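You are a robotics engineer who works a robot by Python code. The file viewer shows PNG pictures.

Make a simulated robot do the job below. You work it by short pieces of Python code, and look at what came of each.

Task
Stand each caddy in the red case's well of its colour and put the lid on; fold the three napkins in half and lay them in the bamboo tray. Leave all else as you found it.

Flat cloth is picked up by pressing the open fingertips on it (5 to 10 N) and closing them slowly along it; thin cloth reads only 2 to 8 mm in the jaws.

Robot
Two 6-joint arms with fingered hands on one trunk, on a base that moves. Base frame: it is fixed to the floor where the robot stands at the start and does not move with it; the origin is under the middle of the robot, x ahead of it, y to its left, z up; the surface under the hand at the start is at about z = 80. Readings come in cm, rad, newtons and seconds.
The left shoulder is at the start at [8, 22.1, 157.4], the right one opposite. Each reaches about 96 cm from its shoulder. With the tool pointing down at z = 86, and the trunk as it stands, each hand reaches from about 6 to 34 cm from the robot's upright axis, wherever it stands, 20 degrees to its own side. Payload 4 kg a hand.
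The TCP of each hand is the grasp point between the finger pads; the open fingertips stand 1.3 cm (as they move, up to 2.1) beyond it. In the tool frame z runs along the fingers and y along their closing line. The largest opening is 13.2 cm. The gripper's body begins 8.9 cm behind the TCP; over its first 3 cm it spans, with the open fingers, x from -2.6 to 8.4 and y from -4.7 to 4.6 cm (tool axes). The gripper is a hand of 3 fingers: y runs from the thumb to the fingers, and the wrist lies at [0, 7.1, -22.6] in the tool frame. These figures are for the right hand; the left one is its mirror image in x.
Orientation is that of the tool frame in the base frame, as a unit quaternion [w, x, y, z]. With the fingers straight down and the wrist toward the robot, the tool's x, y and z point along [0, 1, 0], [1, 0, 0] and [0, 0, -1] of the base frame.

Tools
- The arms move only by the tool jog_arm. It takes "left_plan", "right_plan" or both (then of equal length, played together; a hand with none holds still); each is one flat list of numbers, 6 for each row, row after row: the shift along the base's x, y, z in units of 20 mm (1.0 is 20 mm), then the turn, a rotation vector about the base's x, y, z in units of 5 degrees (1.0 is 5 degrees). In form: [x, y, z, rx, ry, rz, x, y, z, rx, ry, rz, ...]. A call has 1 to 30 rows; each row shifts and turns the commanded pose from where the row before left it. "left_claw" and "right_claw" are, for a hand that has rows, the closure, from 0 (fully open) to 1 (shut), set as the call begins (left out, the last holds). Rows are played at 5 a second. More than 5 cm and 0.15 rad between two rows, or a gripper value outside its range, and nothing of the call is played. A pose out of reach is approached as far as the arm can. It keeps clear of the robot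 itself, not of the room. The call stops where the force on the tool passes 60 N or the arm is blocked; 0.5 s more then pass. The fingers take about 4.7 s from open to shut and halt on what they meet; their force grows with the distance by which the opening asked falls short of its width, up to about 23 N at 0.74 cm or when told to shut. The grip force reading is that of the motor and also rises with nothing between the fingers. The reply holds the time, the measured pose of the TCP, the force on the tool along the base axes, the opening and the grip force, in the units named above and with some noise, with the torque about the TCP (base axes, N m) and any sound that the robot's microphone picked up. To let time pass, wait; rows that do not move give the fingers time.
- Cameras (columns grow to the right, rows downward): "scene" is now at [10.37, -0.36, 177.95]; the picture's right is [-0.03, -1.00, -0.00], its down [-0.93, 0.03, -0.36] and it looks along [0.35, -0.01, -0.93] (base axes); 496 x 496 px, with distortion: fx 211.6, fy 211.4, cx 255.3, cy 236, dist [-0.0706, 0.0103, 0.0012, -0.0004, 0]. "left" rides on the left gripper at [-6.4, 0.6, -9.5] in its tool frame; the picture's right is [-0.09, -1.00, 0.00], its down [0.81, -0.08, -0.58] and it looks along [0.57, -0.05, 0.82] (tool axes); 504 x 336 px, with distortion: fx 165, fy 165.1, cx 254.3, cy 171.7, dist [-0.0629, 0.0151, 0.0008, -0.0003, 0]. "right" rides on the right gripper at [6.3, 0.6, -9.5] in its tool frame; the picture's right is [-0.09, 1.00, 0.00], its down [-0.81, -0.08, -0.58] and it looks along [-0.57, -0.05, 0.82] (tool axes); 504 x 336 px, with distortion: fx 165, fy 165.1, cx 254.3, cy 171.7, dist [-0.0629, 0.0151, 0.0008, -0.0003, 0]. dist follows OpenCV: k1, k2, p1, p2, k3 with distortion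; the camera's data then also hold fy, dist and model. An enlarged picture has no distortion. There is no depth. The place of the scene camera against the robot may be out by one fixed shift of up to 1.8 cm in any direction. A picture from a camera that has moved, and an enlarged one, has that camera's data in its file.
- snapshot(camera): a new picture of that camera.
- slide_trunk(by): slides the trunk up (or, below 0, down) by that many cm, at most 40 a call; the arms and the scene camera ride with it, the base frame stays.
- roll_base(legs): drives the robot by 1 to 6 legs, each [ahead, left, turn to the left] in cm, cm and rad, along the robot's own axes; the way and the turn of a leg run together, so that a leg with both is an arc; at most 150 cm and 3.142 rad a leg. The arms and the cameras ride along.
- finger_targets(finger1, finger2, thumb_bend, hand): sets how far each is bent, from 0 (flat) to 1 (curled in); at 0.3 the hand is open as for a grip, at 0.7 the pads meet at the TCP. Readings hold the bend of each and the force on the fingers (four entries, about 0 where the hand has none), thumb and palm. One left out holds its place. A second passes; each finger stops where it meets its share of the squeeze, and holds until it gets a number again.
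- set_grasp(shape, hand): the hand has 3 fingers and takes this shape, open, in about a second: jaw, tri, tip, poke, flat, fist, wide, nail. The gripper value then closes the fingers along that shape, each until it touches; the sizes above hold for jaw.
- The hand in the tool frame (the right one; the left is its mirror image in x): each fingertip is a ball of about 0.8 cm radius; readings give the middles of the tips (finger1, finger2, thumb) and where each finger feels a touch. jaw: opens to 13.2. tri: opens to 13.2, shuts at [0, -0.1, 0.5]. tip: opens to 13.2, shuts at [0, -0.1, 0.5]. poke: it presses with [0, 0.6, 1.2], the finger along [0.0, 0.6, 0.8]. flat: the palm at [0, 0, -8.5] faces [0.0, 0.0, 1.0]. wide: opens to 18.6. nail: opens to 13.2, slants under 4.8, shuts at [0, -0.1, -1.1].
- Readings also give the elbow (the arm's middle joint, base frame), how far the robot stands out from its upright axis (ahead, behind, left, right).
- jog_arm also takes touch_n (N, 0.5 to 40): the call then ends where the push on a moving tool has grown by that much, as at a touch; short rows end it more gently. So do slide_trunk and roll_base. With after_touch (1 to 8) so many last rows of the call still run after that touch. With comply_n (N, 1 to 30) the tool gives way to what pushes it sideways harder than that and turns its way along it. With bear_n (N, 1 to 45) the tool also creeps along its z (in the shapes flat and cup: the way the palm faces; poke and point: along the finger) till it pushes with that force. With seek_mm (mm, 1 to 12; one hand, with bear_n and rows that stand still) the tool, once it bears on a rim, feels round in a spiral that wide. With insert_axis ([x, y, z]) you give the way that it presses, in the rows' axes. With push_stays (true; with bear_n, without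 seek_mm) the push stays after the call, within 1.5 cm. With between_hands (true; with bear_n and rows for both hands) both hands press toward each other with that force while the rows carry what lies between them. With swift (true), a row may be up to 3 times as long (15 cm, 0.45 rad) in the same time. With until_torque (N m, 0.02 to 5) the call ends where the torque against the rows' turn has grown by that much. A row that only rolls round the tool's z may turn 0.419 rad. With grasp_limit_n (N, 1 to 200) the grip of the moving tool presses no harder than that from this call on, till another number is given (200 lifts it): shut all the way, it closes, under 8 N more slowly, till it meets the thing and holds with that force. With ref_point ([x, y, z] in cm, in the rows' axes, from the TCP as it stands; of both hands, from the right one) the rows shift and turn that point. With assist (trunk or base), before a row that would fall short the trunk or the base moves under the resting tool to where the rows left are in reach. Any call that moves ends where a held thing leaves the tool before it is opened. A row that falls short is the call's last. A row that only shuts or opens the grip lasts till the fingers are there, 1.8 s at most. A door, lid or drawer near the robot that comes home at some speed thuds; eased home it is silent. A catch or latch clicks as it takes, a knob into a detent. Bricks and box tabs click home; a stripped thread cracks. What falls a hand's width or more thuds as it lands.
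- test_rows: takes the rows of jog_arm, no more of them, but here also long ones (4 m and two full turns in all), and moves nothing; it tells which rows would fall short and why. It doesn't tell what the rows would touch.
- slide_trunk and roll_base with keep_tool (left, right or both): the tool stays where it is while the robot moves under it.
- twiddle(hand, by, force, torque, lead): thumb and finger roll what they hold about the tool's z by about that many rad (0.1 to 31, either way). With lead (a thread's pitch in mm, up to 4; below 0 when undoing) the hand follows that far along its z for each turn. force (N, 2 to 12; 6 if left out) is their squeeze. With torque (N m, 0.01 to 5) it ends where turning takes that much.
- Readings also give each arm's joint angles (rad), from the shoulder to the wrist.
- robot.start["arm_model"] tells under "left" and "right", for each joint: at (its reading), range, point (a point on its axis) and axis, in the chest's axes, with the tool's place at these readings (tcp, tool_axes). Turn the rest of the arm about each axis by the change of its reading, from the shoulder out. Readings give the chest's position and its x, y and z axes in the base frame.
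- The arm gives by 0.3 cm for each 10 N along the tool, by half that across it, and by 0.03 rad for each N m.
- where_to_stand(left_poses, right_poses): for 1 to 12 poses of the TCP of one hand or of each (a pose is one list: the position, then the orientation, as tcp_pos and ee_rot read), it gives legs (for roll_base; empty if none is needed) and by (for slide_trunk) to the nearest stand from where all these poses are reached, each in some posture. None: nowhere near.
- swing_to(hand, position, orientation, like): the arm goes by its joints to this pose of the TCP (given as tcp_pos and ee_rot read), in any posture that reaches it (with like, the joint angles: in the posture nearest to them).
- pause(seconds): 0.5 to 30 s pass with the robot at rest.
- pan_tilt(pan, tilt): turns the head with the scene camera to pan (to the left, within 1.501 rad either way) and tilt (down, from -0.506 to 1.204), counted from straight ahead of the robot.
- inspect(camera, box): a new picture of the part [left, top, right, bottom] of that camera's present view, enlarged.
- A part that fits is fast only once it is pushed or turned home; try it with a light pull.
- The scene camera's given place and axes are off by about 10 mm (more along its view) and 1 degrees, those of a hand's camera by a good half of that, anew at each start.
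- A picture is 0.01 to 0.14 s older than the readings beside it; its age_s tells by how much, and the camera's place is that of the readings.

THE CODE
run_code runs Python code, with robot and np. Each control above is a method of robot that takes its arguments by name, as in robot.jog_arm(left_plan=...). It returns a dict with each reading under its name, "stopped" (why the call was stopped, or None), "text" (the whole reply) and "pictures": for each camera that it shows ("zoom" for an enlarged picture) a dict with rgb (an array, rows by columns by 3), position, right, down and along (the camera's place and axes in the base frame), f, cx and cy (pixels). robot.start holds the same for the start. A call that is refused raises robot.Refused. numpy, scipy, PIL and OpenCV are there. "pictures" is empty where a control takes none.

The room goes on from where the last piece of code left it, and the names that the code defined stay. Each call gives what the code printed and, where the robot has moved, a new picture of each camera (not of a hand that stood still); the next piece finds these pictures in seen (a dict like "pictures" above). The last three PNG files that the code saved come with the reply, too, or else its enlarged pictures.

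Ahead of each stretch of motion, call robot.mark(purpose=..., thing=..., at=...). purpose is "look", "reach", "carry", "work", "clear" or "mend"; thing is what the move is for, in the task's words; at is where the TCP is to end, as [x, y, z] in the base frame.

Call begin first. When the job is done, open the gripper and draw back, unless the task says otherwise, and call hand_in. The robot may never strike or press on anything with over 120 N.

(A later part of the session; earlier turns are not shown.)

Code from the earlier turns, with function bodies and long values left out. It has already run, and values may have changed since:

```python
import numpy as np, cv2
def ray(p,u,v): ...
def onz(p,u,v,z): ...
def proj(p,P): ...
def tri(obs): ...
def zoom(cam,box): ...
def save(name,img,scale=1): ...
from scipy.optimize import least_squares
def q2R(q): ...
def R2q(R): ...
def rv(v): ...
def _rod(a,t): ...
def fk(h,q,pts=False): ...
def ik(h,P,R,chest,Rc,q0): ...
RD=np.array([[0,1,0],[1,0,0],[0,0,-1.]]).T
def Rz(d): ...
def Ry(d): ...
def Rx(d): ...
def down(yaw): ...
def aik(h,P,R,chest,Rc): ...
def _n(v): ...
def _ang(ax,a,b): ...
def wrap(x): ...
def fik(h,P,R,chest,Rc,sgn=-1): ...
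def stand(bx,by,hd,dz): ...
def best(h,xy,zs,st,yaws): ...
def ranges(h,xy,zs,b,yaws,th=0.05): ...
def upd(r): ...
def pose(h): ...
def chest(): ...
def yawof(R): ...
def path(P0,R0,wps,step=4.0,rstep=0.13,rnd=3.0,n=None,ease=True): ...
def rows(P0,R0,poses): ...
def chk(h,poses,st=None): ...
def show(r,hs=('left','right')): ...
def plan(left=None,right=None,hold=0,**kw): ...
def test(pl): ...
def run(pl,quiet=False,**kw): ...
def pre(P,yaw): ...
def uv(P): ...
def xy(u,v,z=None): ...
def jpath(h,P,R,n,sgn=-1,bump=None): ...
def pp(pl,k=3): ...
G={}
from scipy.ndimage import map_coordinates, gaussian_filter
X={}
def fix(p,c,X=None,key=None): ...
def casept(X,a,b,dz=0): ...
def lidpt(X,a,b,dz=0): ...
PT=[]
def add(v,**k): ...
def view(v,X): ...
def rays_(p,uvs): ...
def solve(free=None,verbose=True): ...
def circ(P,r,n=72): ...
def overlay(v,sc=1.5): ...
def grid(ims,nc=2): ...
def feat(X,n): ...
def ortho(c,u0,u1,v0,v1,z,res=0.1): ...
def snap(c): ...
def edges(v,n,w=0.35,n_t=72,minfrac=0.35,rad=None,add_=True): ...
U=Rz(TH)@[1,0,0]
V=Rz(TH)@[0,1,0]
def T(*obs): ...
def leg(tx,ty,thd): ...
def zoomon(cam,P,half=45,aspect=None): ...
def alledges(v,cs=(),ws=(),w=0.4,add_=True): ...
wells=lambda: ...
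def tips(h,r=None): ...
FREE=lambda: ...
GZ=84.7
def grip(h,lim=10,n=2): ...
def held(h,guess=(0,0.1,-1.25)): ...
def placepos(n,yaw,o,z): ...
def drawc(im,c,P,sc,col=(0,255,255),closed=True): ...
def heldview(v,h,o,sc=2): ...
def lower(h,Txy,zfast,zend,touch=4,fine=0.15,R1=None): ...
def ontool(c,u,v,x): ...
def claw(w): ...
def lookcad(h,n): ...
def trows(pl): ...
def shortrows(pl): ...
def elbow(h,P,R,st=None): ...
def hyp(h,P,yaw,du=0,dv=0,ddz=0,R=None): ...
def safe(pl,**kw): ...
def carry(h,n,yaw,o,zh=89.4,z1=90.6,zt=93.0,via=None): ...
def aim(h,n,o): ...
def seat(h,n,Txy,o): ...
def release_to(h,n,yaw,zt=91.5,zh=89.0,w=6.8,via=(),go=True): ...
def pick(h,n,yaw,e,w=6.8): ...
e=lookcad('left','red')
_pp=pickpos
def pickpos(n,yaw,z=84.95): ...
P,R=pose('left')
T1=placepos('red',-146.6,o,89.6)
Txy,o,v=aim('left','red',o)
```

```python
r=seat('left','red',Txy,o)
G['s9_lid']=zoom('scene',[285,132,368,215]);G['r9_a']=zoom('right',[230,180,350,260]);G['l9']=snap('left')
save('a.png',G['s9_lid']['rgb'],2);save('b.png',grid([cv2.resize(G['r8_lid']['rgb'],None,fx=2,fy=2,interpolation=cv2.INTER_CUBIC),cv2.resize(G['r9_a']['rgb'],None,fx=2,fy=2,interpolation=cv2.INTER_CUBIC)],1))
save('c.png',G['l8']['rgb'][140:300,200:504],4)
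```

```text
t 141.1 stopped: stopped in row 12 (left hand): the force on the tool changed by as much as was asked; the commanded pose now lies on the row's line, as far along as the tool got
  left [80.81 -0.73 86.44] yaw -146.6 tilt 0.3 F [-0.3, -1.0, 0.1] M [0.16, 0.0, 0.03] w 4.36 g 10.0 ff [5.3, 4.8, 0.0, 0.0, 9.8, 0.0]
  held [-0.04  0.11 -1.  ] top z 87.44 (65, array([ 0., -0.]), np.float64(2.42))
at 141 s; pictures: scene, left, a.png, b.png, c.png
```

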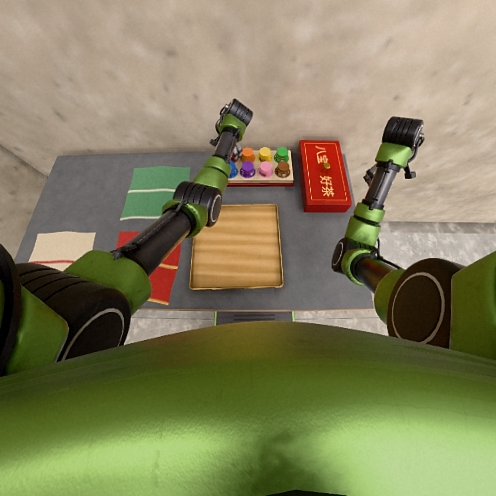

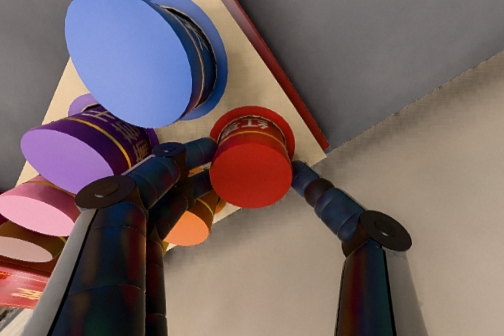

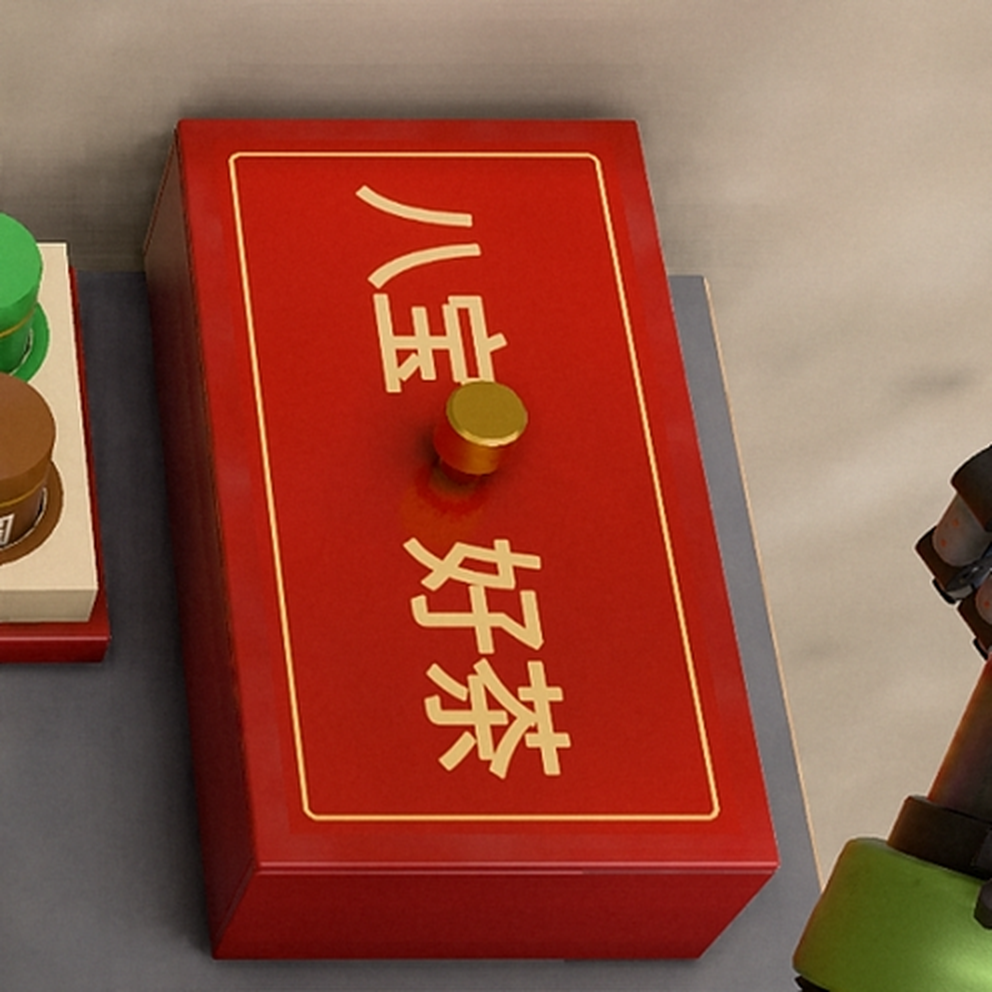

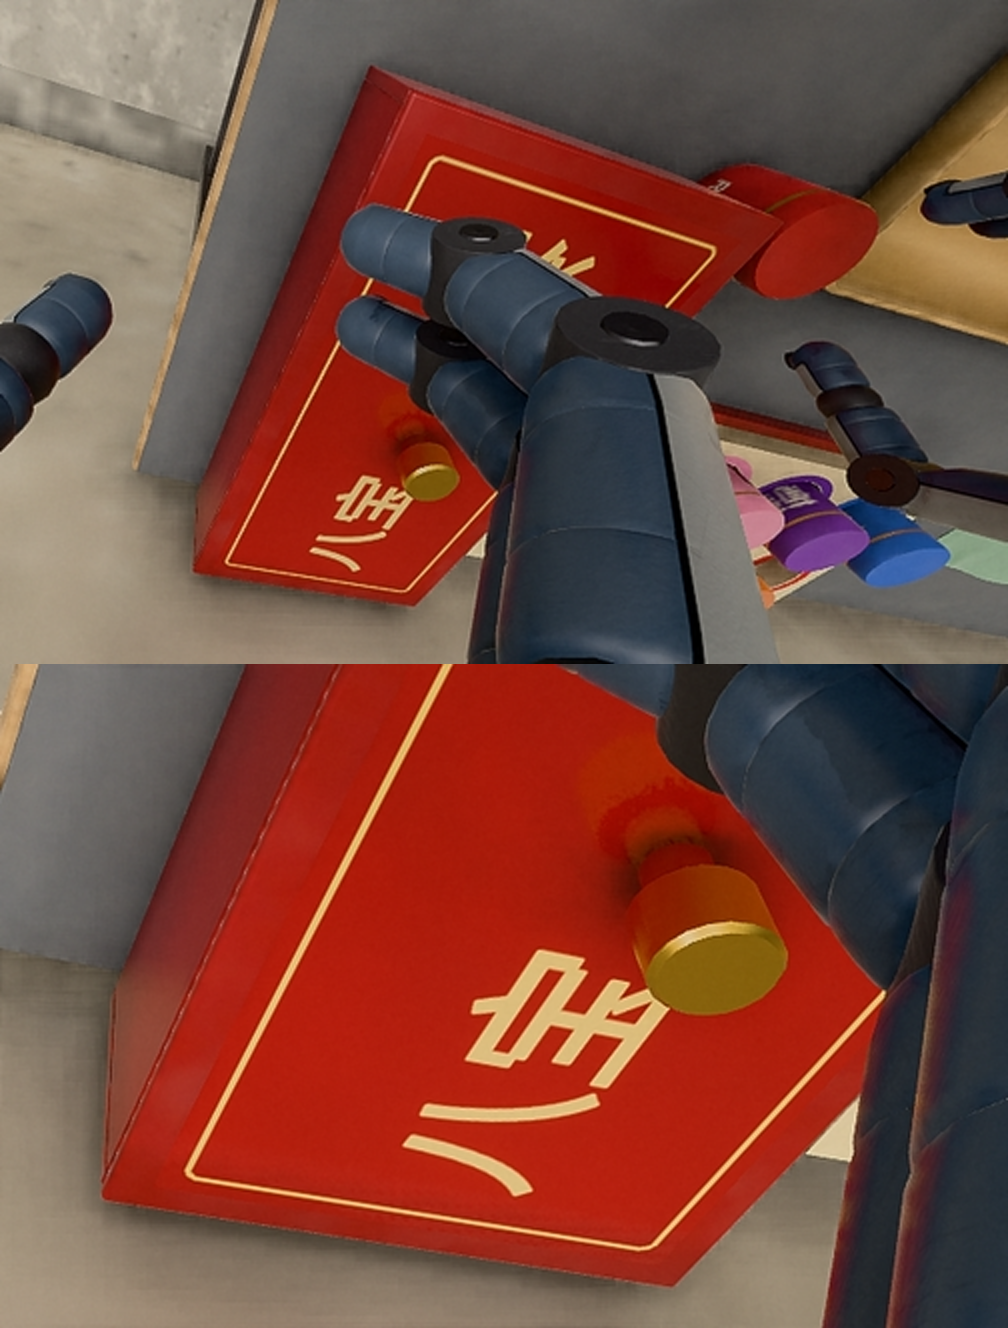

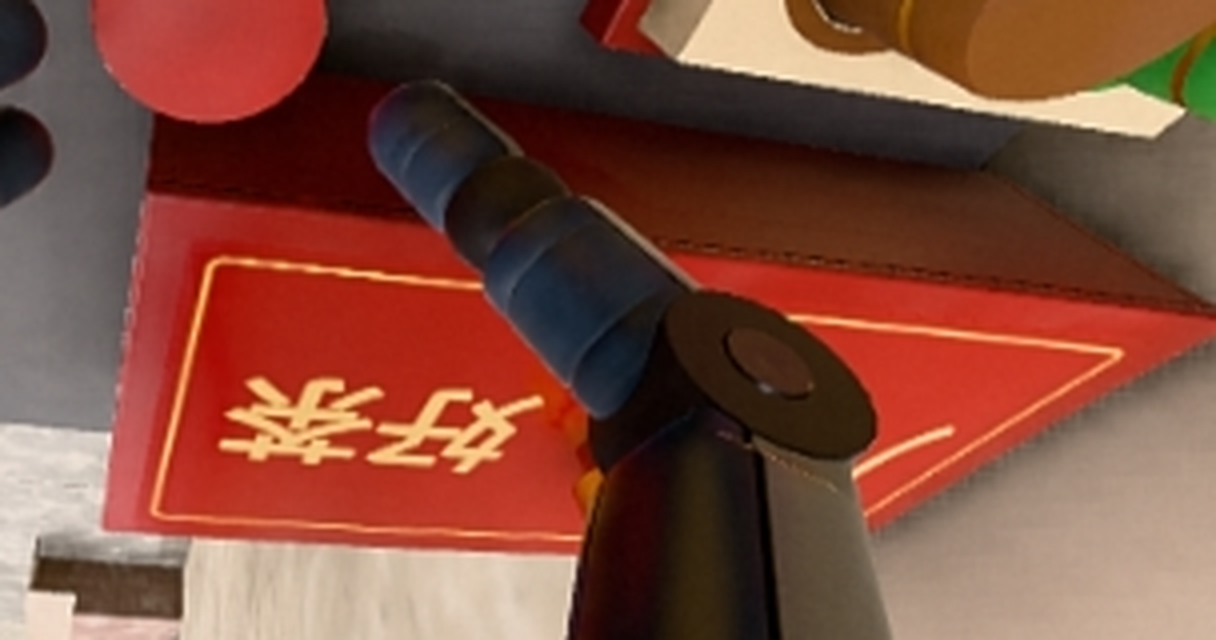

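```python
h2=lambda a,b:((a+.5)/2-.5,(b+.5)/2-.5)
h4=lambda a,b:(200+(a+.5)/4-.5,140+(b+.5)/4-.5)
PT[:]=[p for p in PT if not p[1].startswith(('l_','o_'))]
add('s9_lid',l_FL=h2(178,120),l_FR=h2(636,121),l_NL=h2(255,864),l_NR=h2(779,863),l_knob=h2(487,413))
add('r8_lid',l_NR=h2(408,87),l_NL=h2(781,221),l_FR=h2(193,573),l_FL=h2(416,606),l_knob=h2(431,482))
add('r9_a',l_FR=h2(102,534),l_FL=h2(676,622),l_knob=h2(716,306))
add('l8',l_NL=h4(147,193),l_NR=h4(104,529))
solve(['lid','lsz','knob'])
for v,n,p in PT:
    if n.startswith('l_'): print(v,n,proj(view(v,X),feat(X,n)[0])[0]-p)
print('gold NL',T(('s9_lid',*h2(308,818)),('r8_lid',*h2(719,247)),('l8',*h4(211,261))))
print('gold NR',T(('s9_lid',*h2(718,817)),('r8_lid',*h2(432,156)),('l8',*h4(154,515))))
print('gold FL',T(('s9_lid',*h2(231,154)),('r8_lid',*h2(402,594)),('l8',*h4(1126,352))))
print('gold FR',T(('s9_lid',*h2(597,156)),('r8_lid',*h2(224,564))))
print('bottom NR',T(('s9_lid',*h2(697,957)),('r8_lid',*h2(371,66))))
c=view('r9_a',X);kz=X['knob'][0]
print('knob dia',np.linalg.norm(onz(c,*h2(645,312),kz)-onz(c,*h2(788,298),kz)))
for z in (88,88.5,89): print(z,np.linalg.norm(onz(c,*h2(690,198),z)[:2]-X['lid'][:2]))
c=view('s9_lid',X)
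print('flange',uv(onz(c,*h2(108,637),81.5)),'insert',uv(feat(X,'k_NR')[0]),'case centre',uv(X['case']),'lid',uv(X['lid']))
```

```text
cost 34.411448973738956 7168
  lid [ 64.11 -37.29 -11.82  86.78] +- [0.07 0.05 0.17 0.07]
  lsz [16.1   8.77] +- [0.06 0.05]
  knob [89.75  1.4 ] +- [  0.14 100.  ]
s9_lid l_FL [-0.87  0.16]
s9_lid l_FR [-0.65  0.07]
s9_lid l_NL [1.21 0.1 ]
s9_lid l_NR [1.24 0.14]
s9_lid l_knob [-0.32 -0.93]
r8_lid l_NR [1.28 2.14]
r8_lid l_NL [1.15 0.25]
r8_lid l_FR [-0.13 -0.53]
r8_lid l_FL [-0.27 -0.21]
r8_lid l_knob [0.2  0.55]
r9_a l_FR [-0.69 -0.16]
r9_a l_FL [-0.68 -0.69]
r9_a l_knob [-0.3  -0.63]
l8 l_NL [ 0.18 -0.48]
l8 l_NR [-0.12  0.42]
gold NL (array([ 51.44, -27.57,  86.92]), [0.04, 0.02, 0.06])
gold NR (array([ 48.67, -41.12,  86.85]), [0.04, 0.03, 0.02])
gold FL (array([ 79.76, -33.59,  86.81]), [0.1, 0.14, 0.05])
gold FR (array([ 76.62, -47.06,  86.96]), [0.03, 0.03])
bottom NR (array([ 46.52, -42.46,  80.17]), [0.01, 0.01])
knob dia 2.817059465861639
88 1.2196917665085463
88.5 1.794350369303149
89 2.377810858933092
flange [ 66.85 -11.85] insert [ 67.28 -11.05] case centre [75.37  4.34] lid [ 70.27 -23.72]
at 141 s; pictures: none, as the robot has not moved
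```

```python
YK=82
K=np.r_[X['lid'][:2],89.05]-down(YK)[:,1]*0.2
rot=(X['case'][2]+90)-X['lid'][2]
C=np.r_[X['case'][:2],89.05]-down(YK+rot)[:,1]*0.2
def lidpath(P,R,R1,C1):
    return path(P,R,[(P+[0,0,1.5]-U*0.3,None),(P+[0,0,9.2]-U*4.5,None),(xy(63,-10,98.4),Rz(rot*0.62)@R),(xy(67.5,1.5,98.4),R1),(np.r_[C1[:2],98.2],None)],step=3.0,rstep=0.1,rnd=2.0)
lp=lidpath(K,down(YK),down(YK+rot),C);print(len(lp),chk('right',lp))
for P_,R_ in lp:
    a=yawof(R_@down(YK).T@RD);cs=np.array([P_[:2]+(Rz(X['lid'][2]+a)@[i*16.1,j*8.77,0])[:2] for i in(-1,1) for j in(-1,1)])
    print(uv(P_),'zb %.1f rot %.0f umax %.1f vmax %.1f'%(P_[2]-9.05,a,max(uv(c_)[0] for c_ in cs),max(uv(c_)[1] for c_ in cs)))
PL,RL=pose('left')
pl=plan(left=[(np.r_[PL[:2],92.0],None),(xy(60,34,94),down(-160))],right=[(K+[0,0,5],down(YK))],step=3.0,rnd=2.0)
pl['left']=[(PL,RL)]*3+pl['left'];pl['right']=path(*pose('right'),[(K+[0,0,5],down(YK))],n=len(pl['left']))
robot.mark(purpose='reach',thing='lid',at=list(K))
r=safe(pl,left_claw=claw(5.2),right_claw=claw(4.8))
G['r10_k']=zoomon('right',feat(X,'l_knob')[0],40);print(edges('r10_k','l_knob',0.3,add_=False))
G['r10']=snap('right');G['s10']=zoomon('scene',wells(),15)
save('a.png',grid([overlay('r10_k',1),overlay('r10',1),G['s10']['rgb']],2))
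```

```text
28 ('min margin 0.04 at 5/28, end 0.12, max joint step 0.10', array([-0.35,  0.71,  0.  ,  1.34, -0.18, -1.37, -2.88]))
[ 70.23 -23.92] zb 80.3 rot 0 umax 86.4 vmax -15.1
[ 70.05 -23.92] zb 81.0 rot 0 umax 86.2 vmax -15.1
[ 69.52 -23.92] zb 82.2 rot 0 umax 85.7 vmax -15.1
[ 68.68 -23.92] zb 83.9 rot 0 umax 84.8 vmax -15.1
[ 67.54 -23.92] zb 86.0 rot 0 umax 83.7 vmax -15.1
[ 66.25 -23.83] zb 88.3 rot 0 umax 82.4 vmax -15.0
[ 65.58 -22.9 ] zb 89.2 rot 4 umax 82.2 vmax -13.1
[ 65.3 -21.5] zb 89.2 rot 10 umax 82.6 vmax -10.2
[ 65.02 -20.1 ] zb 89.2 rot 15 umax 82.8 vmax -7.5
[ 64.74 -18.7 ] zb 89.3 rot 21 umax 82.9 vmax -4.8
[ 64.46 -17.3 ] zb 89.3 rot 27 umax 82.8 vmax -2.3
[ 64.18 -15.9 ] zb 89.3 rot 32 umax 82.5 vmax 0.1
[ 63.9 -14.5] zb 89.3 rot 38 umax 82.0 vmax 2.3
[ 63.62 -13.1 ] zb 89.3 rot 43 umax 81.4 vmax 4.3
[ 63.34 -11.7 ] zb 89.3 rot 49 umax 80.6 vmax 6.2
[ 63.15 -10.26] zb 89.3 rot 55 umax 79.6 vmax 7.9
[63.58 -8.51] zb 89.4 rot 60 umax 79.2 vmax 9.8
[64.32 -6.63] zb 89.4 rot 66 umax 79.0 vmax 11.7
[65.06 -4.74] zb 89.4 rot 72 umax 78.5 vmax 13.3
[65.8  -2.85] zb 89.4 rot 77 umax 78.0 vmax 14.8
[66.54 -0.97] zb 89.4 rot 83 umax 77.3 vmax 16.1
[67.39  0.87] zb 89.3 rot 88 umax 76.7 vmax 17.2
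[69.35  2.15] zb 89.3 rot 90 umax 78.1 vmax 18.3
[71.59  2.94] zb 89.2 rot 90 umax 80.4 vmax 19.1
[73.33  3.56] zb 89.2 rot 90 umax 82.1 vmax 19.7
[74.58  4.  ] zb 89.2 rot 90 umax 83.4 vmax 20.1
[75.32  4.26] zb 89.2 rot 90 umax 84.1 vmax 20.4
[75.57  4.35] zb 89.2 rot 90 umax 84.4 vmax 20.5
  plan left 17 min margin 0.24 at 16/17, end 0.24, max joint step 0.15
  plan right 17 min margin 0.15 at 16/17, end 0.15, max joint step 0.05
t 145.7 stopped: None
  left [65.55 21.25 93.94] yaw -160.0 tilt 0.2 F [0.6, -0.5, -0.5] M [0.08, 0.08, 0.01] w 5.09 g 0.0 ff [0.1, 0.1, 0.1, 0.0, 0.0, 0.0]
  right [ 64.03 -37.43  94.08] yaw 82.2 tilt 0.1 F [-0.2, -0.2, -0.3] M [0.02, -0.06, 0.02] w 4.79 g 0.1 ff [0.0, 0.0, 0.1, 0.1, 0.0, 0.1]
(58, array([-0.  ,  0.04]), np.float64(1.39))
at 146 s; pictures: scene, right, left, a.png
```

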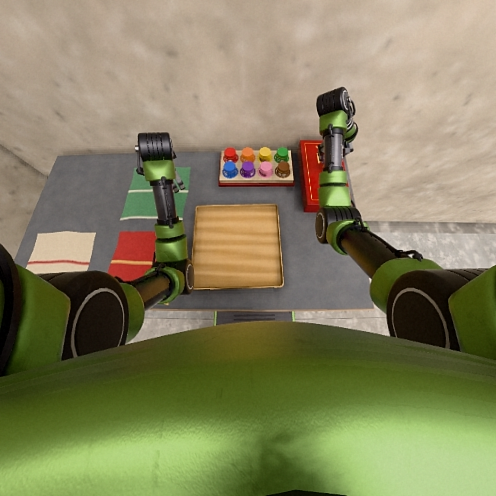

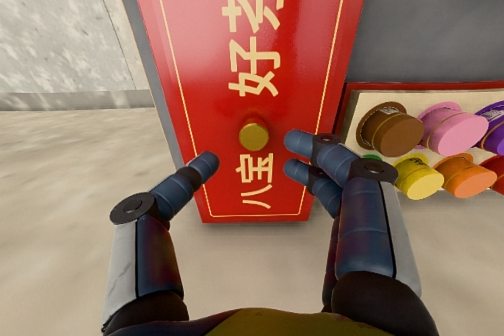

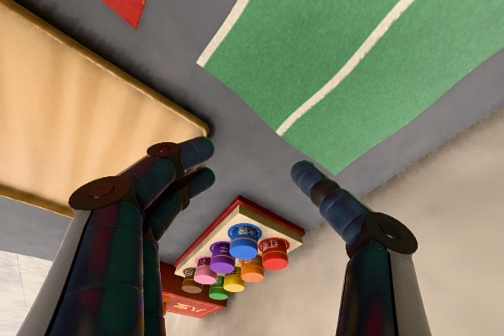

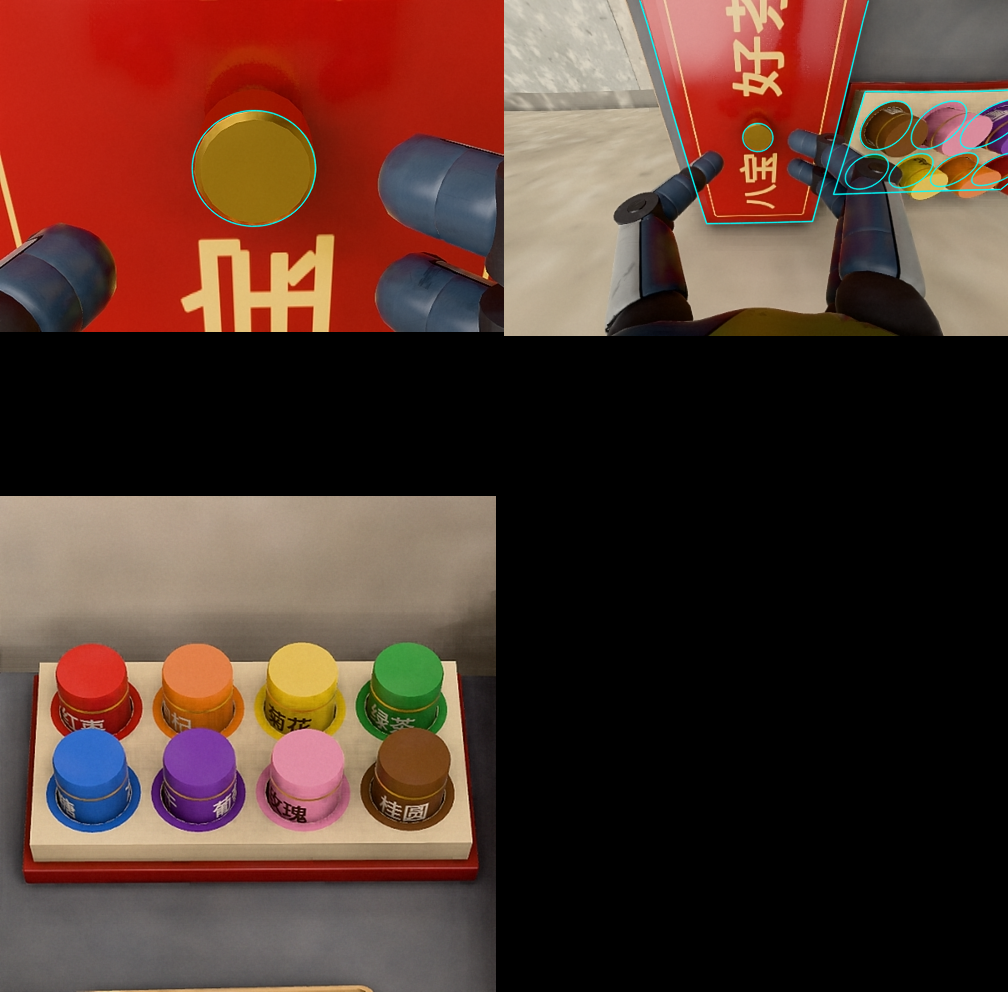

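```python
K=np.r_[X['lid'][:2]+[0,0.04],89.05]-down(YK)[:,1]*0.2
robot.mark(purpose='reach',thing='lid',at=list(K))
r=safe(plan(right=[(K,down(YK))],step=1.3))
r=grip('right',lim=22,n=2);F0=np.array(r['right_mean force']);print(F0)
G['r11']=snap('right');P11,R11=pose('right')
assert 1.6<r['right_width']<3.0
robot.mark(purpose='carry',thing='lid',at=list(C+[0,0,1.4]))
P,R=pose('right')
r=safe(plan(right=[(P+[0,0,1.2]-U*0.2,None),(P+[0,0,3.5]-U*1.4,None)],step=1.0,rnd=0.6))
G['r12']=snap('right')
save('a.png',grid([G['r11']['rgb'],G['r12']['rgb'],(G['r11']['rgb']//2+G['r12']['rgb']//2)],2))
```

```text
plan right 5 min margin 0.17 at 0/5, end 0.25, max joint step 0.02
t 147.2 stopped: None
  right [ 64.06 -37.42  89.06] yaw 82.2 tilt 0.1 F [0.0, -0.3, 0.2] M [0.05, -0.02, 0.02] w 4.79 g 0.0 ff [0.0, 0.0, 0.0, 0.0, 0.0, 0.0]
t 149.3 stopped: None
  right [ 64.06 -37.44  89.  ] yaw 82.2 tilt 0.0 F [-0.3, -0.7, -0.2] M [0.11, -0.06, 0.07] w 2.18 g 22.6 ff [10.5, 8.9, 0.0, 0.0, 19.4, 0.0]
  tips [[1.13, 1.59, 0.46], [-1.2, 1.65, 0.53], [0.03, -1.91, 0.25]]
[0.08 0.02 0.1 ]
  plan right 5 min margin 0.16 at 4/5, end 0.16, max joint step 0.04
t 150.8 stopped: None
  right [ 62.72 -37.14  92.55] yaw 82.1 tilt 0.1 F [-0.1, 0.2, -3.9] M [-0.04, -0.04, 0.0] w 2.14 g 21.7 ff [10.3, 8.7, 0.0, 0.0, 18.6, 0.0]
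at 151 s; pictures: scene, right, a.png
```

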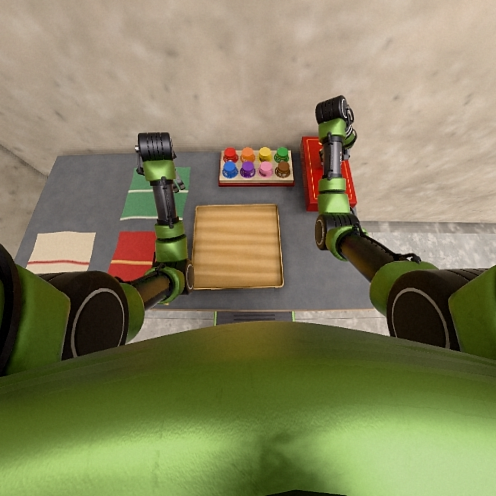

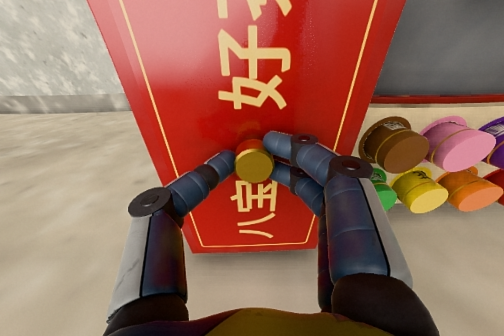

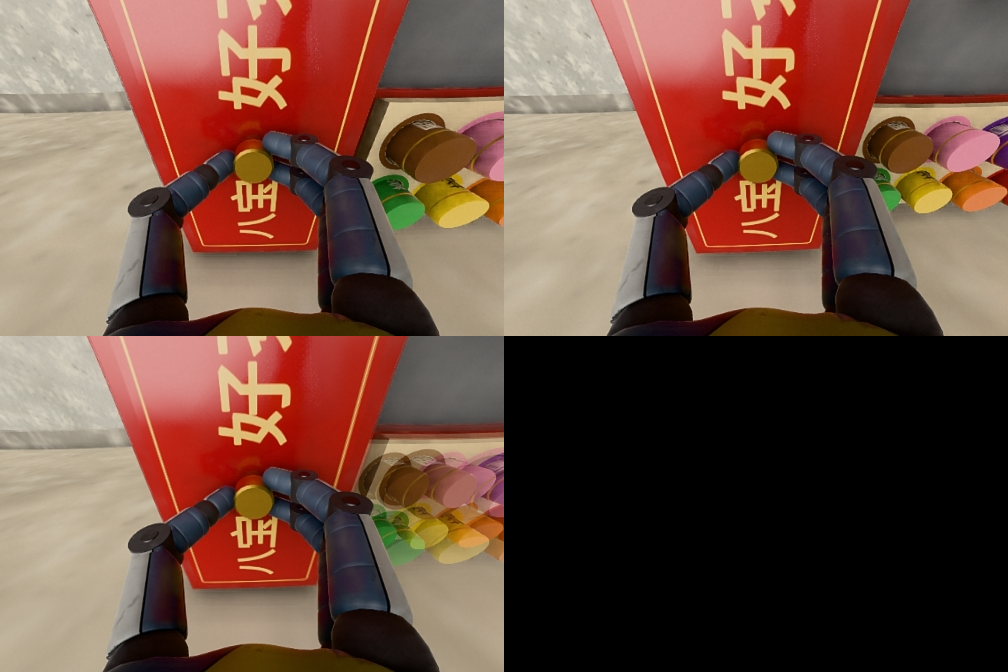

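```python
P,R=pose('right');R1=down(YK+rot)
C=np.r_[X['case'][:2]+[0.04,0.02],89.05]-R1[:,1]*0.25
lp=path(P,R,[(xy(65.9,-23.9,98.25),None),(xy(63,-10,98.4),down(YK+rot*0.62)),(xy(67.5,1.5,98.4),R1),(np.r_[C[:2],98.0],None)],step=3.0,rstep=0.1,rnd=2.0)
robot.mark(purpose='carry',thing='lid',at=list(C+[0,0,1.4]))
r=safe({'right':lp})
G['r13']=snap('right');G['l13']=zoom('left',[150,170,330,320]);G['s13']=zoom('scene',[205,115,310,200])
save('a.png',grid([G['r11']['rgb']//2+G['r13']['rgb']//2]));save('b.png',G['l13']['rgb'],2);save('c.png',G['s13']['rgb'],2)
```

```text
plan right 26 min margin 0.03 at 4/26, end 0.12, max joint step 0.11
t 157.3 stopped: None
  right [ 74.93 -10.84  98.09] yaw 172.1 tilt 0.3 F [-0.2, -0.3, -3.3] M [0.04, -0.04, 0.04] w 2.14 g 22.4 ff [10.5, 9.0, 0.0, 0.0, 18.9, 0.1]
at 157 s; pictures: scene, right, a.png, b.png, c.png
```

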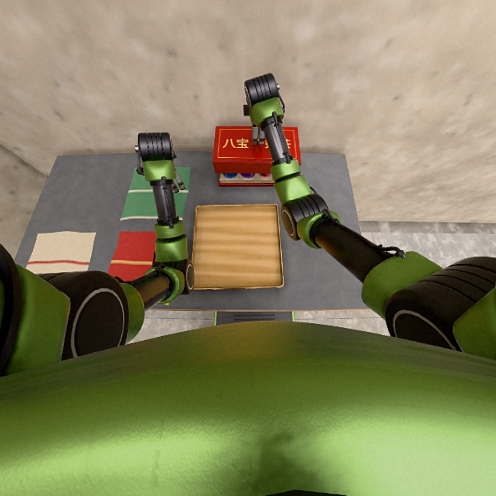

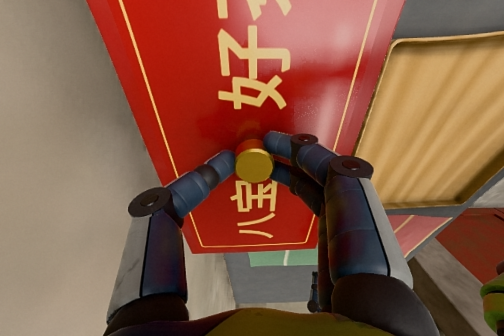

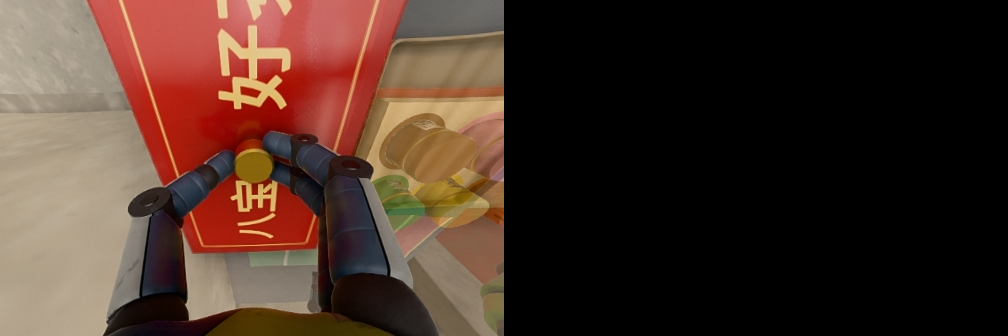

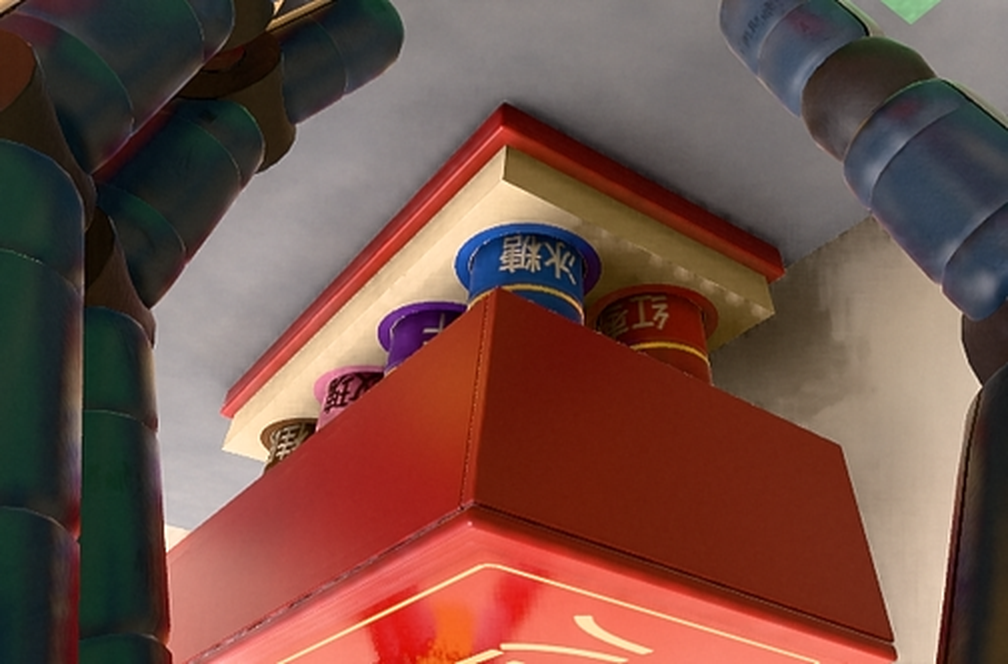

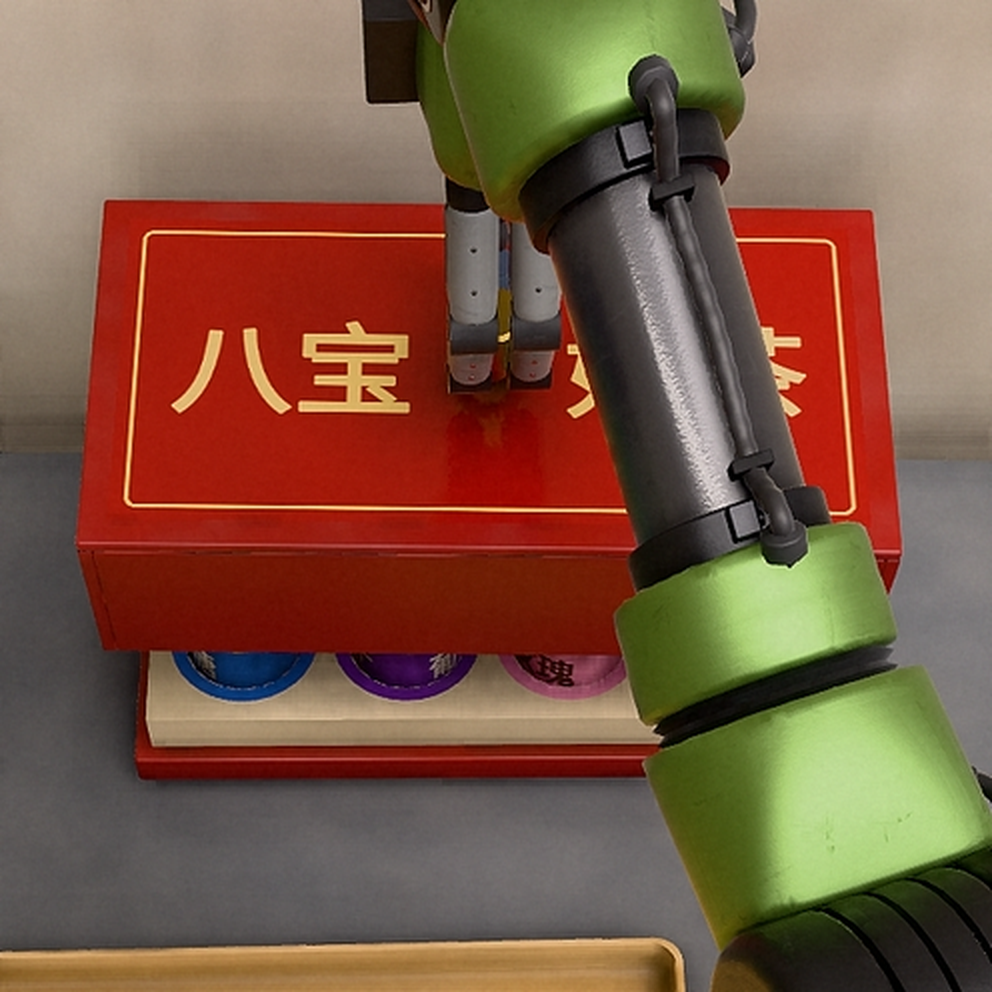

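```python
def fitlid(obs,x0):
    L,Wd,Hh=16.1,8.77,6.85
    def pt(x,n):
        a=Wd*(1 if n[1]=='F' else -1);b=L*(1 if n[2]=='L' else -1);z=0 if n[0]=='b' else Hh
        return x[:3]+Rz(x[3])@Rx(x[4])@Ry(x[5])@np.array([a,b,z])
    def f(x):
        o=[]
        for v,n,p in obs:
            c=view(v,X);Q=pt(x,n);o+=list((proj(c,Q)[0]-p)*np.linalg.norm(Q-c['position'])/c['f'])
        return np.array(o)
    r_=least_squares(f,x0);return r_.x,r_.fun
obs=[('s13','tFL',h2(105,201)),('s13','tFR',h2(873,210)),('s13','tNL',h2(77,545)),('s13','tNR',h2(901,553)),('s13','bNL',h2(103,650)),
     ('l13','bNL',h2(494,288)),('l13','bFL',h2(840,445)),('l13','tNL',h2(470,511)),('l13','tFL',h2(894,646))]
x,res=fitlid(obs,np.r_[X['case'][:2],89,X['case'][2],0,0]);print(x,res);print('case',X['case'],'d uv',uv(x[:2]-X['case'][:2]))
for v,n,p in [('s13','k_NL',h2(146,719)),('l13','k_NL',h2(504,181)),('l13','k_FL',h2(775,312)),('l13','k_NR',h2(223,449))]:
    print(v,n,uv(onz(view(v,X),*p,X['case'][3])-feat(X,n)[0]))
P,R=pose('right');Rrel=R@R11.T
print('by the hand:',P+Rrel@(np.r_[X['lid'][:2],80]-P11),X['lid'][2]+yawof(Rrel@RD)-90)
```

```text
[ 75.01 -10.89  88.93 -12.47   0.05  -1.33] [ 0.1  -0.06 -0.08 -0.01 -0.01 -0.09 -0.04 -0.03  0.14  0.07  0.12 -0.33 -0.21 -0.37 -0.01  0.11  0.08  0.34]
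case [ 74.72 -10.82 -11.64  83.68] d uv [ 0.3  -0.01]
s13 k_NL [ 0.07 -0.12]
l13 k_NL [ 0.21 -0.05]
l13 k_FL [-0.08  0.09]
l13 k_NR [0.24 0.07]
by the hand: [ 74.77 -10.75  89.09] -11.89128415690324
at 157 s; pictures: none, as the robot has not moved
```

```python
def linefit(c,A,B,w=0.5,mode='ridge',n=60):
    """A,B: 3D ends of a horizontal line; returns offset at A, at B (to the left of A->B) and angle"""
    im=gaussian_filter(c['rgb'].astype(float),(.6,.6,0));d=_n(B-A);nn=np.array([-d[1],d[0],0]);L=np.linalg.norm(B-A)
    ts=np.linspace(0,L,n);ss=np.linspace(-w,w,51);Q=A+ts[:,None,None]*d+ss[None,:,None]*nn
    q=proj(c,Q.reshape(-1,3)).reshape(n,-1,2);H,W=im.shape[:2]
    ok=((q[...,0]>1)&(q[...,0]<W-2)&(q[...,1]>1)&(q[...,1]<H-2)).all(1)&(((Q-c['position'])@c['along']).min(1)>2)
    I=np.stack([map_coordinates(im[...,k],[q[...,1],q[...,0]],order=1,mode='nearest') for k in range(3)],-1)
    g=I[...,1]-I[...,1].min(1,keepdims=True) if mode=='ridge' else np.pad(np.linalg.norm(I[:,4:]-I[:,:-4],axis=-1),((0,0),(2,2)))
    j=g.argmax(1);ok&=(g.max(1)>15)&(j>2)&(j<48)
    wg=np.clip(g-0.6*g.max(1,keepdims=True),0,None)*(np.abs(np.arange(51)[None]-j[:,None])<9);sj=(wg*ss).sum(1)/(wg.sum(1)+1e-9)
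    idx=np.where(ok)[0]
    if len(idx)<8: return None
    rng=np.random.default_rng(0);bst=None
    for _ in range(100):
        a,b=rng.choice(idx,2,replace=False);k=(sj[b]-sj[a])/(ts[b]-ts[a]);inl=ok&(np.abs(sj-sj[a]-k*(ts-ts[a]))<0.04)
        if bst is None or inl.sum()>bst.sum(): bst=inl
    k,b=np.polyfit(ts[bst],sj[bst],1);return int(bst.sum()),round(b,2),round(b+k*L,2),round(np.degrees(k),2)
def gold(c,cen,yaw,z,w=.5):
    f=lambda a,b:np.r_[cen[:2],z]+Rz(yaw)@[a,b,0]
    return {k:linefit(c,*e,w=w) for k,e in dict(near=(f(-6.9,13.5),f(-6.9,-13.5)),far=(f(6.9,13.5),f(6.9,-13.5)),left=(f(-6.3,14.4),f(6.3,14.4)),right=(f(-6.3,-14.4),f(6.3,-14.4))).items()}
print('on table s9',gold(view('s9_lid',X),X['lid'],X['lid'][2]-90,86.85))
print('r10',gold(view('r10',X),X['lid'],X['lid'][2]-90,86.85))
print('r11',gold(view('r11',X),X['lid'],X['lid'][2]-90,86.85))
G['r13_z']=zoom('right',[90,0,410,270])
for v in ('r13','r13_z','s13'): print(v,gold(view(v,X),X['case'],X['case'][2],95.92))
for v in ('s13','s10','l13','r10','r11'):
    print(v,'insert near',linefit(view(v,X),feat(X,'k_NL')[0],feat(X,'k_NR')[0],0.3,'edge'),'left',linefit(view(v,X),feat(X,'k_NL')[0],feat(X,'k_FL')[0],0.3,'edge'),'right',linefit(view(v,X),feat(X,'k_NR')[0],feat(X,'k_FR')[0],0.3,'edge'))
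```

```text
on table s9 {'near': (60, np.float64(0.01), np.float64(-0.06), np.float64(-0.16)), 'far': (60, np.float64(0.09), np.float64(-0.0), np.float64(-0.2)), 'left': (60, np.float64(0.0), np.float64(-0.01), np.float64(-0.04)), 'right': (60, np.float64(0.04), np.float64(0.03), np.float64(-0.07))}
r10 {'near': (38, np.float64(0.03), np.float64(-0.11), np.float64(-0.3)), 'far': (44, np.float64(0.06), np.float64(-0.05), np.float64(-0.23)), 'left': (35, np.float64(-0.05), np.float64(-0.32), np.float64(-1.25)), 'right': None}
r11 {'near': (32, np.float64(0.12), np.float64(-0.06), np.float64(-0.4)), 'far': (40, np.float64(0.16), np.float64(0.02), np.float64(-0.3)), 'left': (48, np.float64(-0.06), np.float64(-0.25), np.float64(-0.86)), 'right': None}
r13 {'near': (31, np.float64(0.25), np.float64(-0.01), np.float64(-0.55)), 'far': (40, np.float64(0.41), np.float64(-0.04), np.float64(-0.96)), 'left': (35, np.float64(-0.03), np.float64(0.24), np.float64(1.21)), 'right': None}
r13_z {'near': (31, np.float64(0.22), np.float64(-0.02), np.float64(-0.5)), 'far': (40, np.float64(0.4), np.float64(-0.05), np.float64(-0.96)), 'left': (55, np.float64(-0.03), np.float64(0.32), np.float64(1.61)), 'right': None}
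s13 {'near': (43, np.float64(0.06), np.float64(-0.35), np.float64(-0.87)), 'far': (18, np.float64(0.54), np.float64(0.12), np.float64(-0.89)), 'left': (60, np.float64(-0.03), np.float64(-0.1), np.float64(-0.29)), 'right': (60, np.float64(0.16), np.float64(-0.07), np.float64(-1.05))}
s13 insert near (15, np.float64(0.05), np.float64(-0.04), np.float64(-0.17)) left (15, np.float64(-0.07), np.float64(-0.14), np.float64(-0.23)) right None
s10 insert near (58, np.float64(0.0), np.float64(0.13), np.float64(0.23)) left (59, np.float64(-0.08), np.float64(-0.02), np.float64(0.21)) right (60, np.float64(-0.03), np.float64(0.0), np.float64(0.13))
l13 insert near None left (16, np.float64(-0.02), np.float64(0.05), np.float64(0.25)) right None
r10 insert near (22, np.float64(-0.22), np.float64(-0.2), np.float64(0.05)) left None right (19, np.float64(-0.1), np.float64(-0.18), np.float64(-0.28))
r11 insert near (7, np.float64(-0.28), np.float64(-0.26), np.float64(0.04)) left None right (23, np.float64(-0.09), np.float64(-0.13), np.float64(-0.15))
at 157 s; pictures: 308_zoom.png
```

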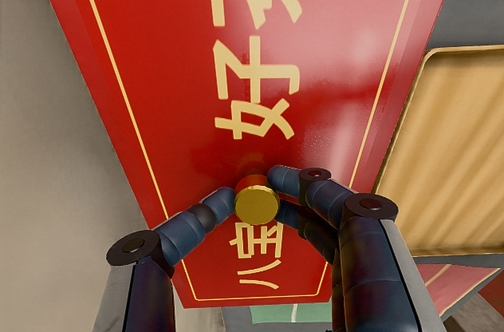

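```python
P,R=pose('right');R2=rv(V*np.radians(1.1))@Rz(0.85)@R;P2=np.r_[P[:2],93.5]
robot.mark(purpose='carry',thing='lid',at=[*P2[:2],90.5])
r=safe({'right':path(P,R,[(P2,R2)],n=10)},touch_n=4)
G['r14']=zoom('right',[90,0,410,270]);G['l14']=zoom('left',[160,180,310,300]);G['s14']=zoom('scene',[205,120,310,200])
z=pose('right')[0][2]-2.17
for v in ('r14','s14'): print(v,gold(view(v,X),X['case'],X['case'][2],z))
ims=[]
for v in ('l14','s14'):
    c=view(v,X);im=cv2.resize(c['rgb'],None,fx=2,fy=2,interpolation=cv2.INTER_CUBIC)
    for zz in (z,z-6.85):
        drawc(im,c,np.array([np.r_[X['case'][:2],zz]+Rz(X['case'][2])@[a*8.77,b*16.1,0] for a,b in((-1,1),(1,1),(1,-1),(-1,-1))]),2)
    drawc(im,c,np.array([feat(X,'k_'+k)[0] for k in('NL','FL','FR','NR')]),2,(255,255,0));ims.append(im)
save('a.png',ims[0]);save('b.png',ims[1])
```

```text
plan right 10 min margin 0.12 at 1/10, end 0.12, max joint step 0.01
t 159.9 stopped: None
  right [ 74.97 -10.88  93.52] yaw 172.6 tilt 1.4 F [-0.4, -0.3, -3.3] M [0.05, -0.09, 0.01] w 2.16 g 21.9 ff [10.5, 9.2, 0.0, 0.0, 19.3, 0.0]
r14 {'near': (32, np.float64(-0.01), np.float64(-0.05), np.float64(-0.08)), 'far': (40, np.float64(0.15), np.float64(-0.05), np.float64(-0.43)), 'left': (52, np.float64(0.3), np.float64(-0.12), np.float64(-1.88)), 'right': None}
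s14 {'near': (43, np.float64(0.2), np.float64(0.09), np.float64(-0.23)), 'far': (33, np.float64(0.11), np.float64(0.02), np.float64(-0.19)), 'left': (60, np.float64(-0.08), np.float64(-0.14), np.float64(-0.26)), 'right': (60, np.float64(-0.01), np.float64(0.0), np.float64(0.05))}
at 160 s; pictures: scene, right, a.png, b.png
```

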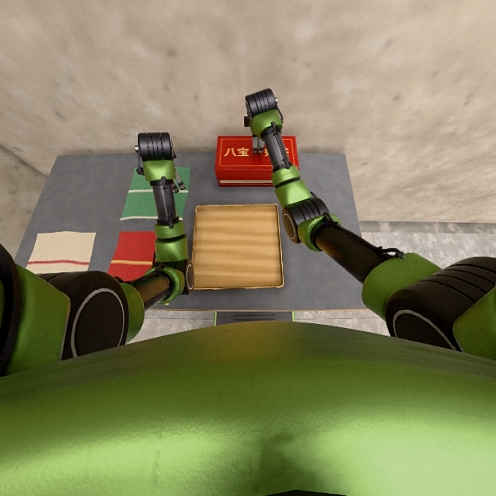

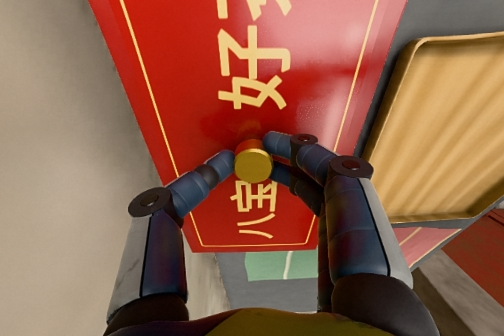

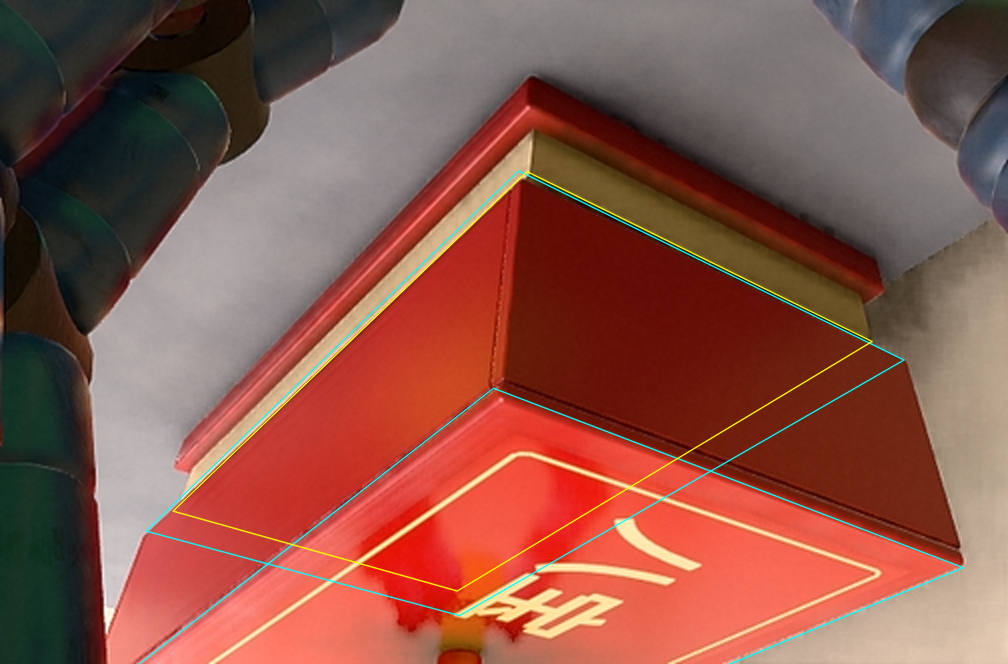

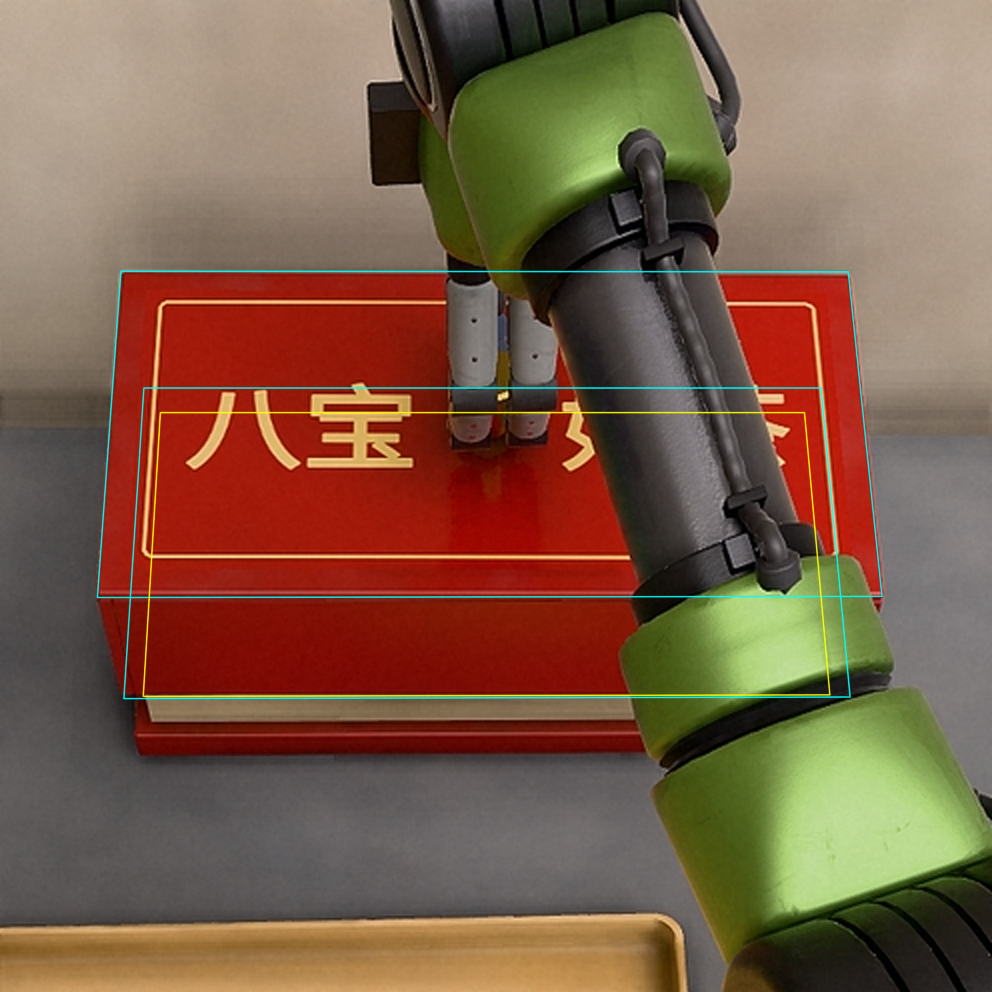

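```python
P,R=pose('right')
r=lower('right',P[:2],91.0,89.9,touch=6,fine=0.12,R1=Rz(0.25)@R)
print(r['text'].split('right_tcp_pos')[1][:600])
G['l15']=zoom('left',[160,180,310,300]);G['s15']=zoom('scene',[205,120,310,200])
save('a.png',G['l15']['rgb'],2);save('b.png',G['s15']['rgb'],1.6)
```

```text
t 163.2 stopped: stopped in row 14 (right hand): the force on the tool changed by as much as was asked; the commanded pose now lies on the row's line, as far along as the tool got
  right [ 74.94 -10.91  90.59] yaw 173.1 tilt 1.4 F [-0.1, -0.2, -0.9] M [0.04, -0.11, 0.01] w 2.18 g 22.3 ff [11.1, 9.8, 0.0, 0.1, 20.1, 0.1]
: [74.94, -10.91, 90.59]
right_ee_rot: [-0.007, -0.663, 0.748, 0.01]
right_wrist_force: [-0.1, -0.2, -0.9]
right_moment: [0.04, -0.11, 0.01]
right_width: 2.18
right_grasp_force: 22.3
right_shape: jaw
right_bend: [0.65, 0.65, 0.63]
right_finger forces: [11.1, 9.8, 0.0, 0.1, 20.1, 0.1]
right_fingertips: [[1.23, 1.64, 0.39], [-1.17, 1.53, 0.39], [-0.04, -1.89, 0.31]]
right_touch: [[0.88, 1.21, 0.49], [-0.83, 1.17, 0.4], [0.1, -1.3, 0.29]]
right_joint angles: [-0.346, 0.651, 0.0, 1.227, -0.171, -1.222, -2.873]
right_elbow: [34.7, -15.0, 106.8]
right joints allow a turn about the tool's z of: [1.57
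at 163 s; pictures: scene, right, a.png, b.png
```

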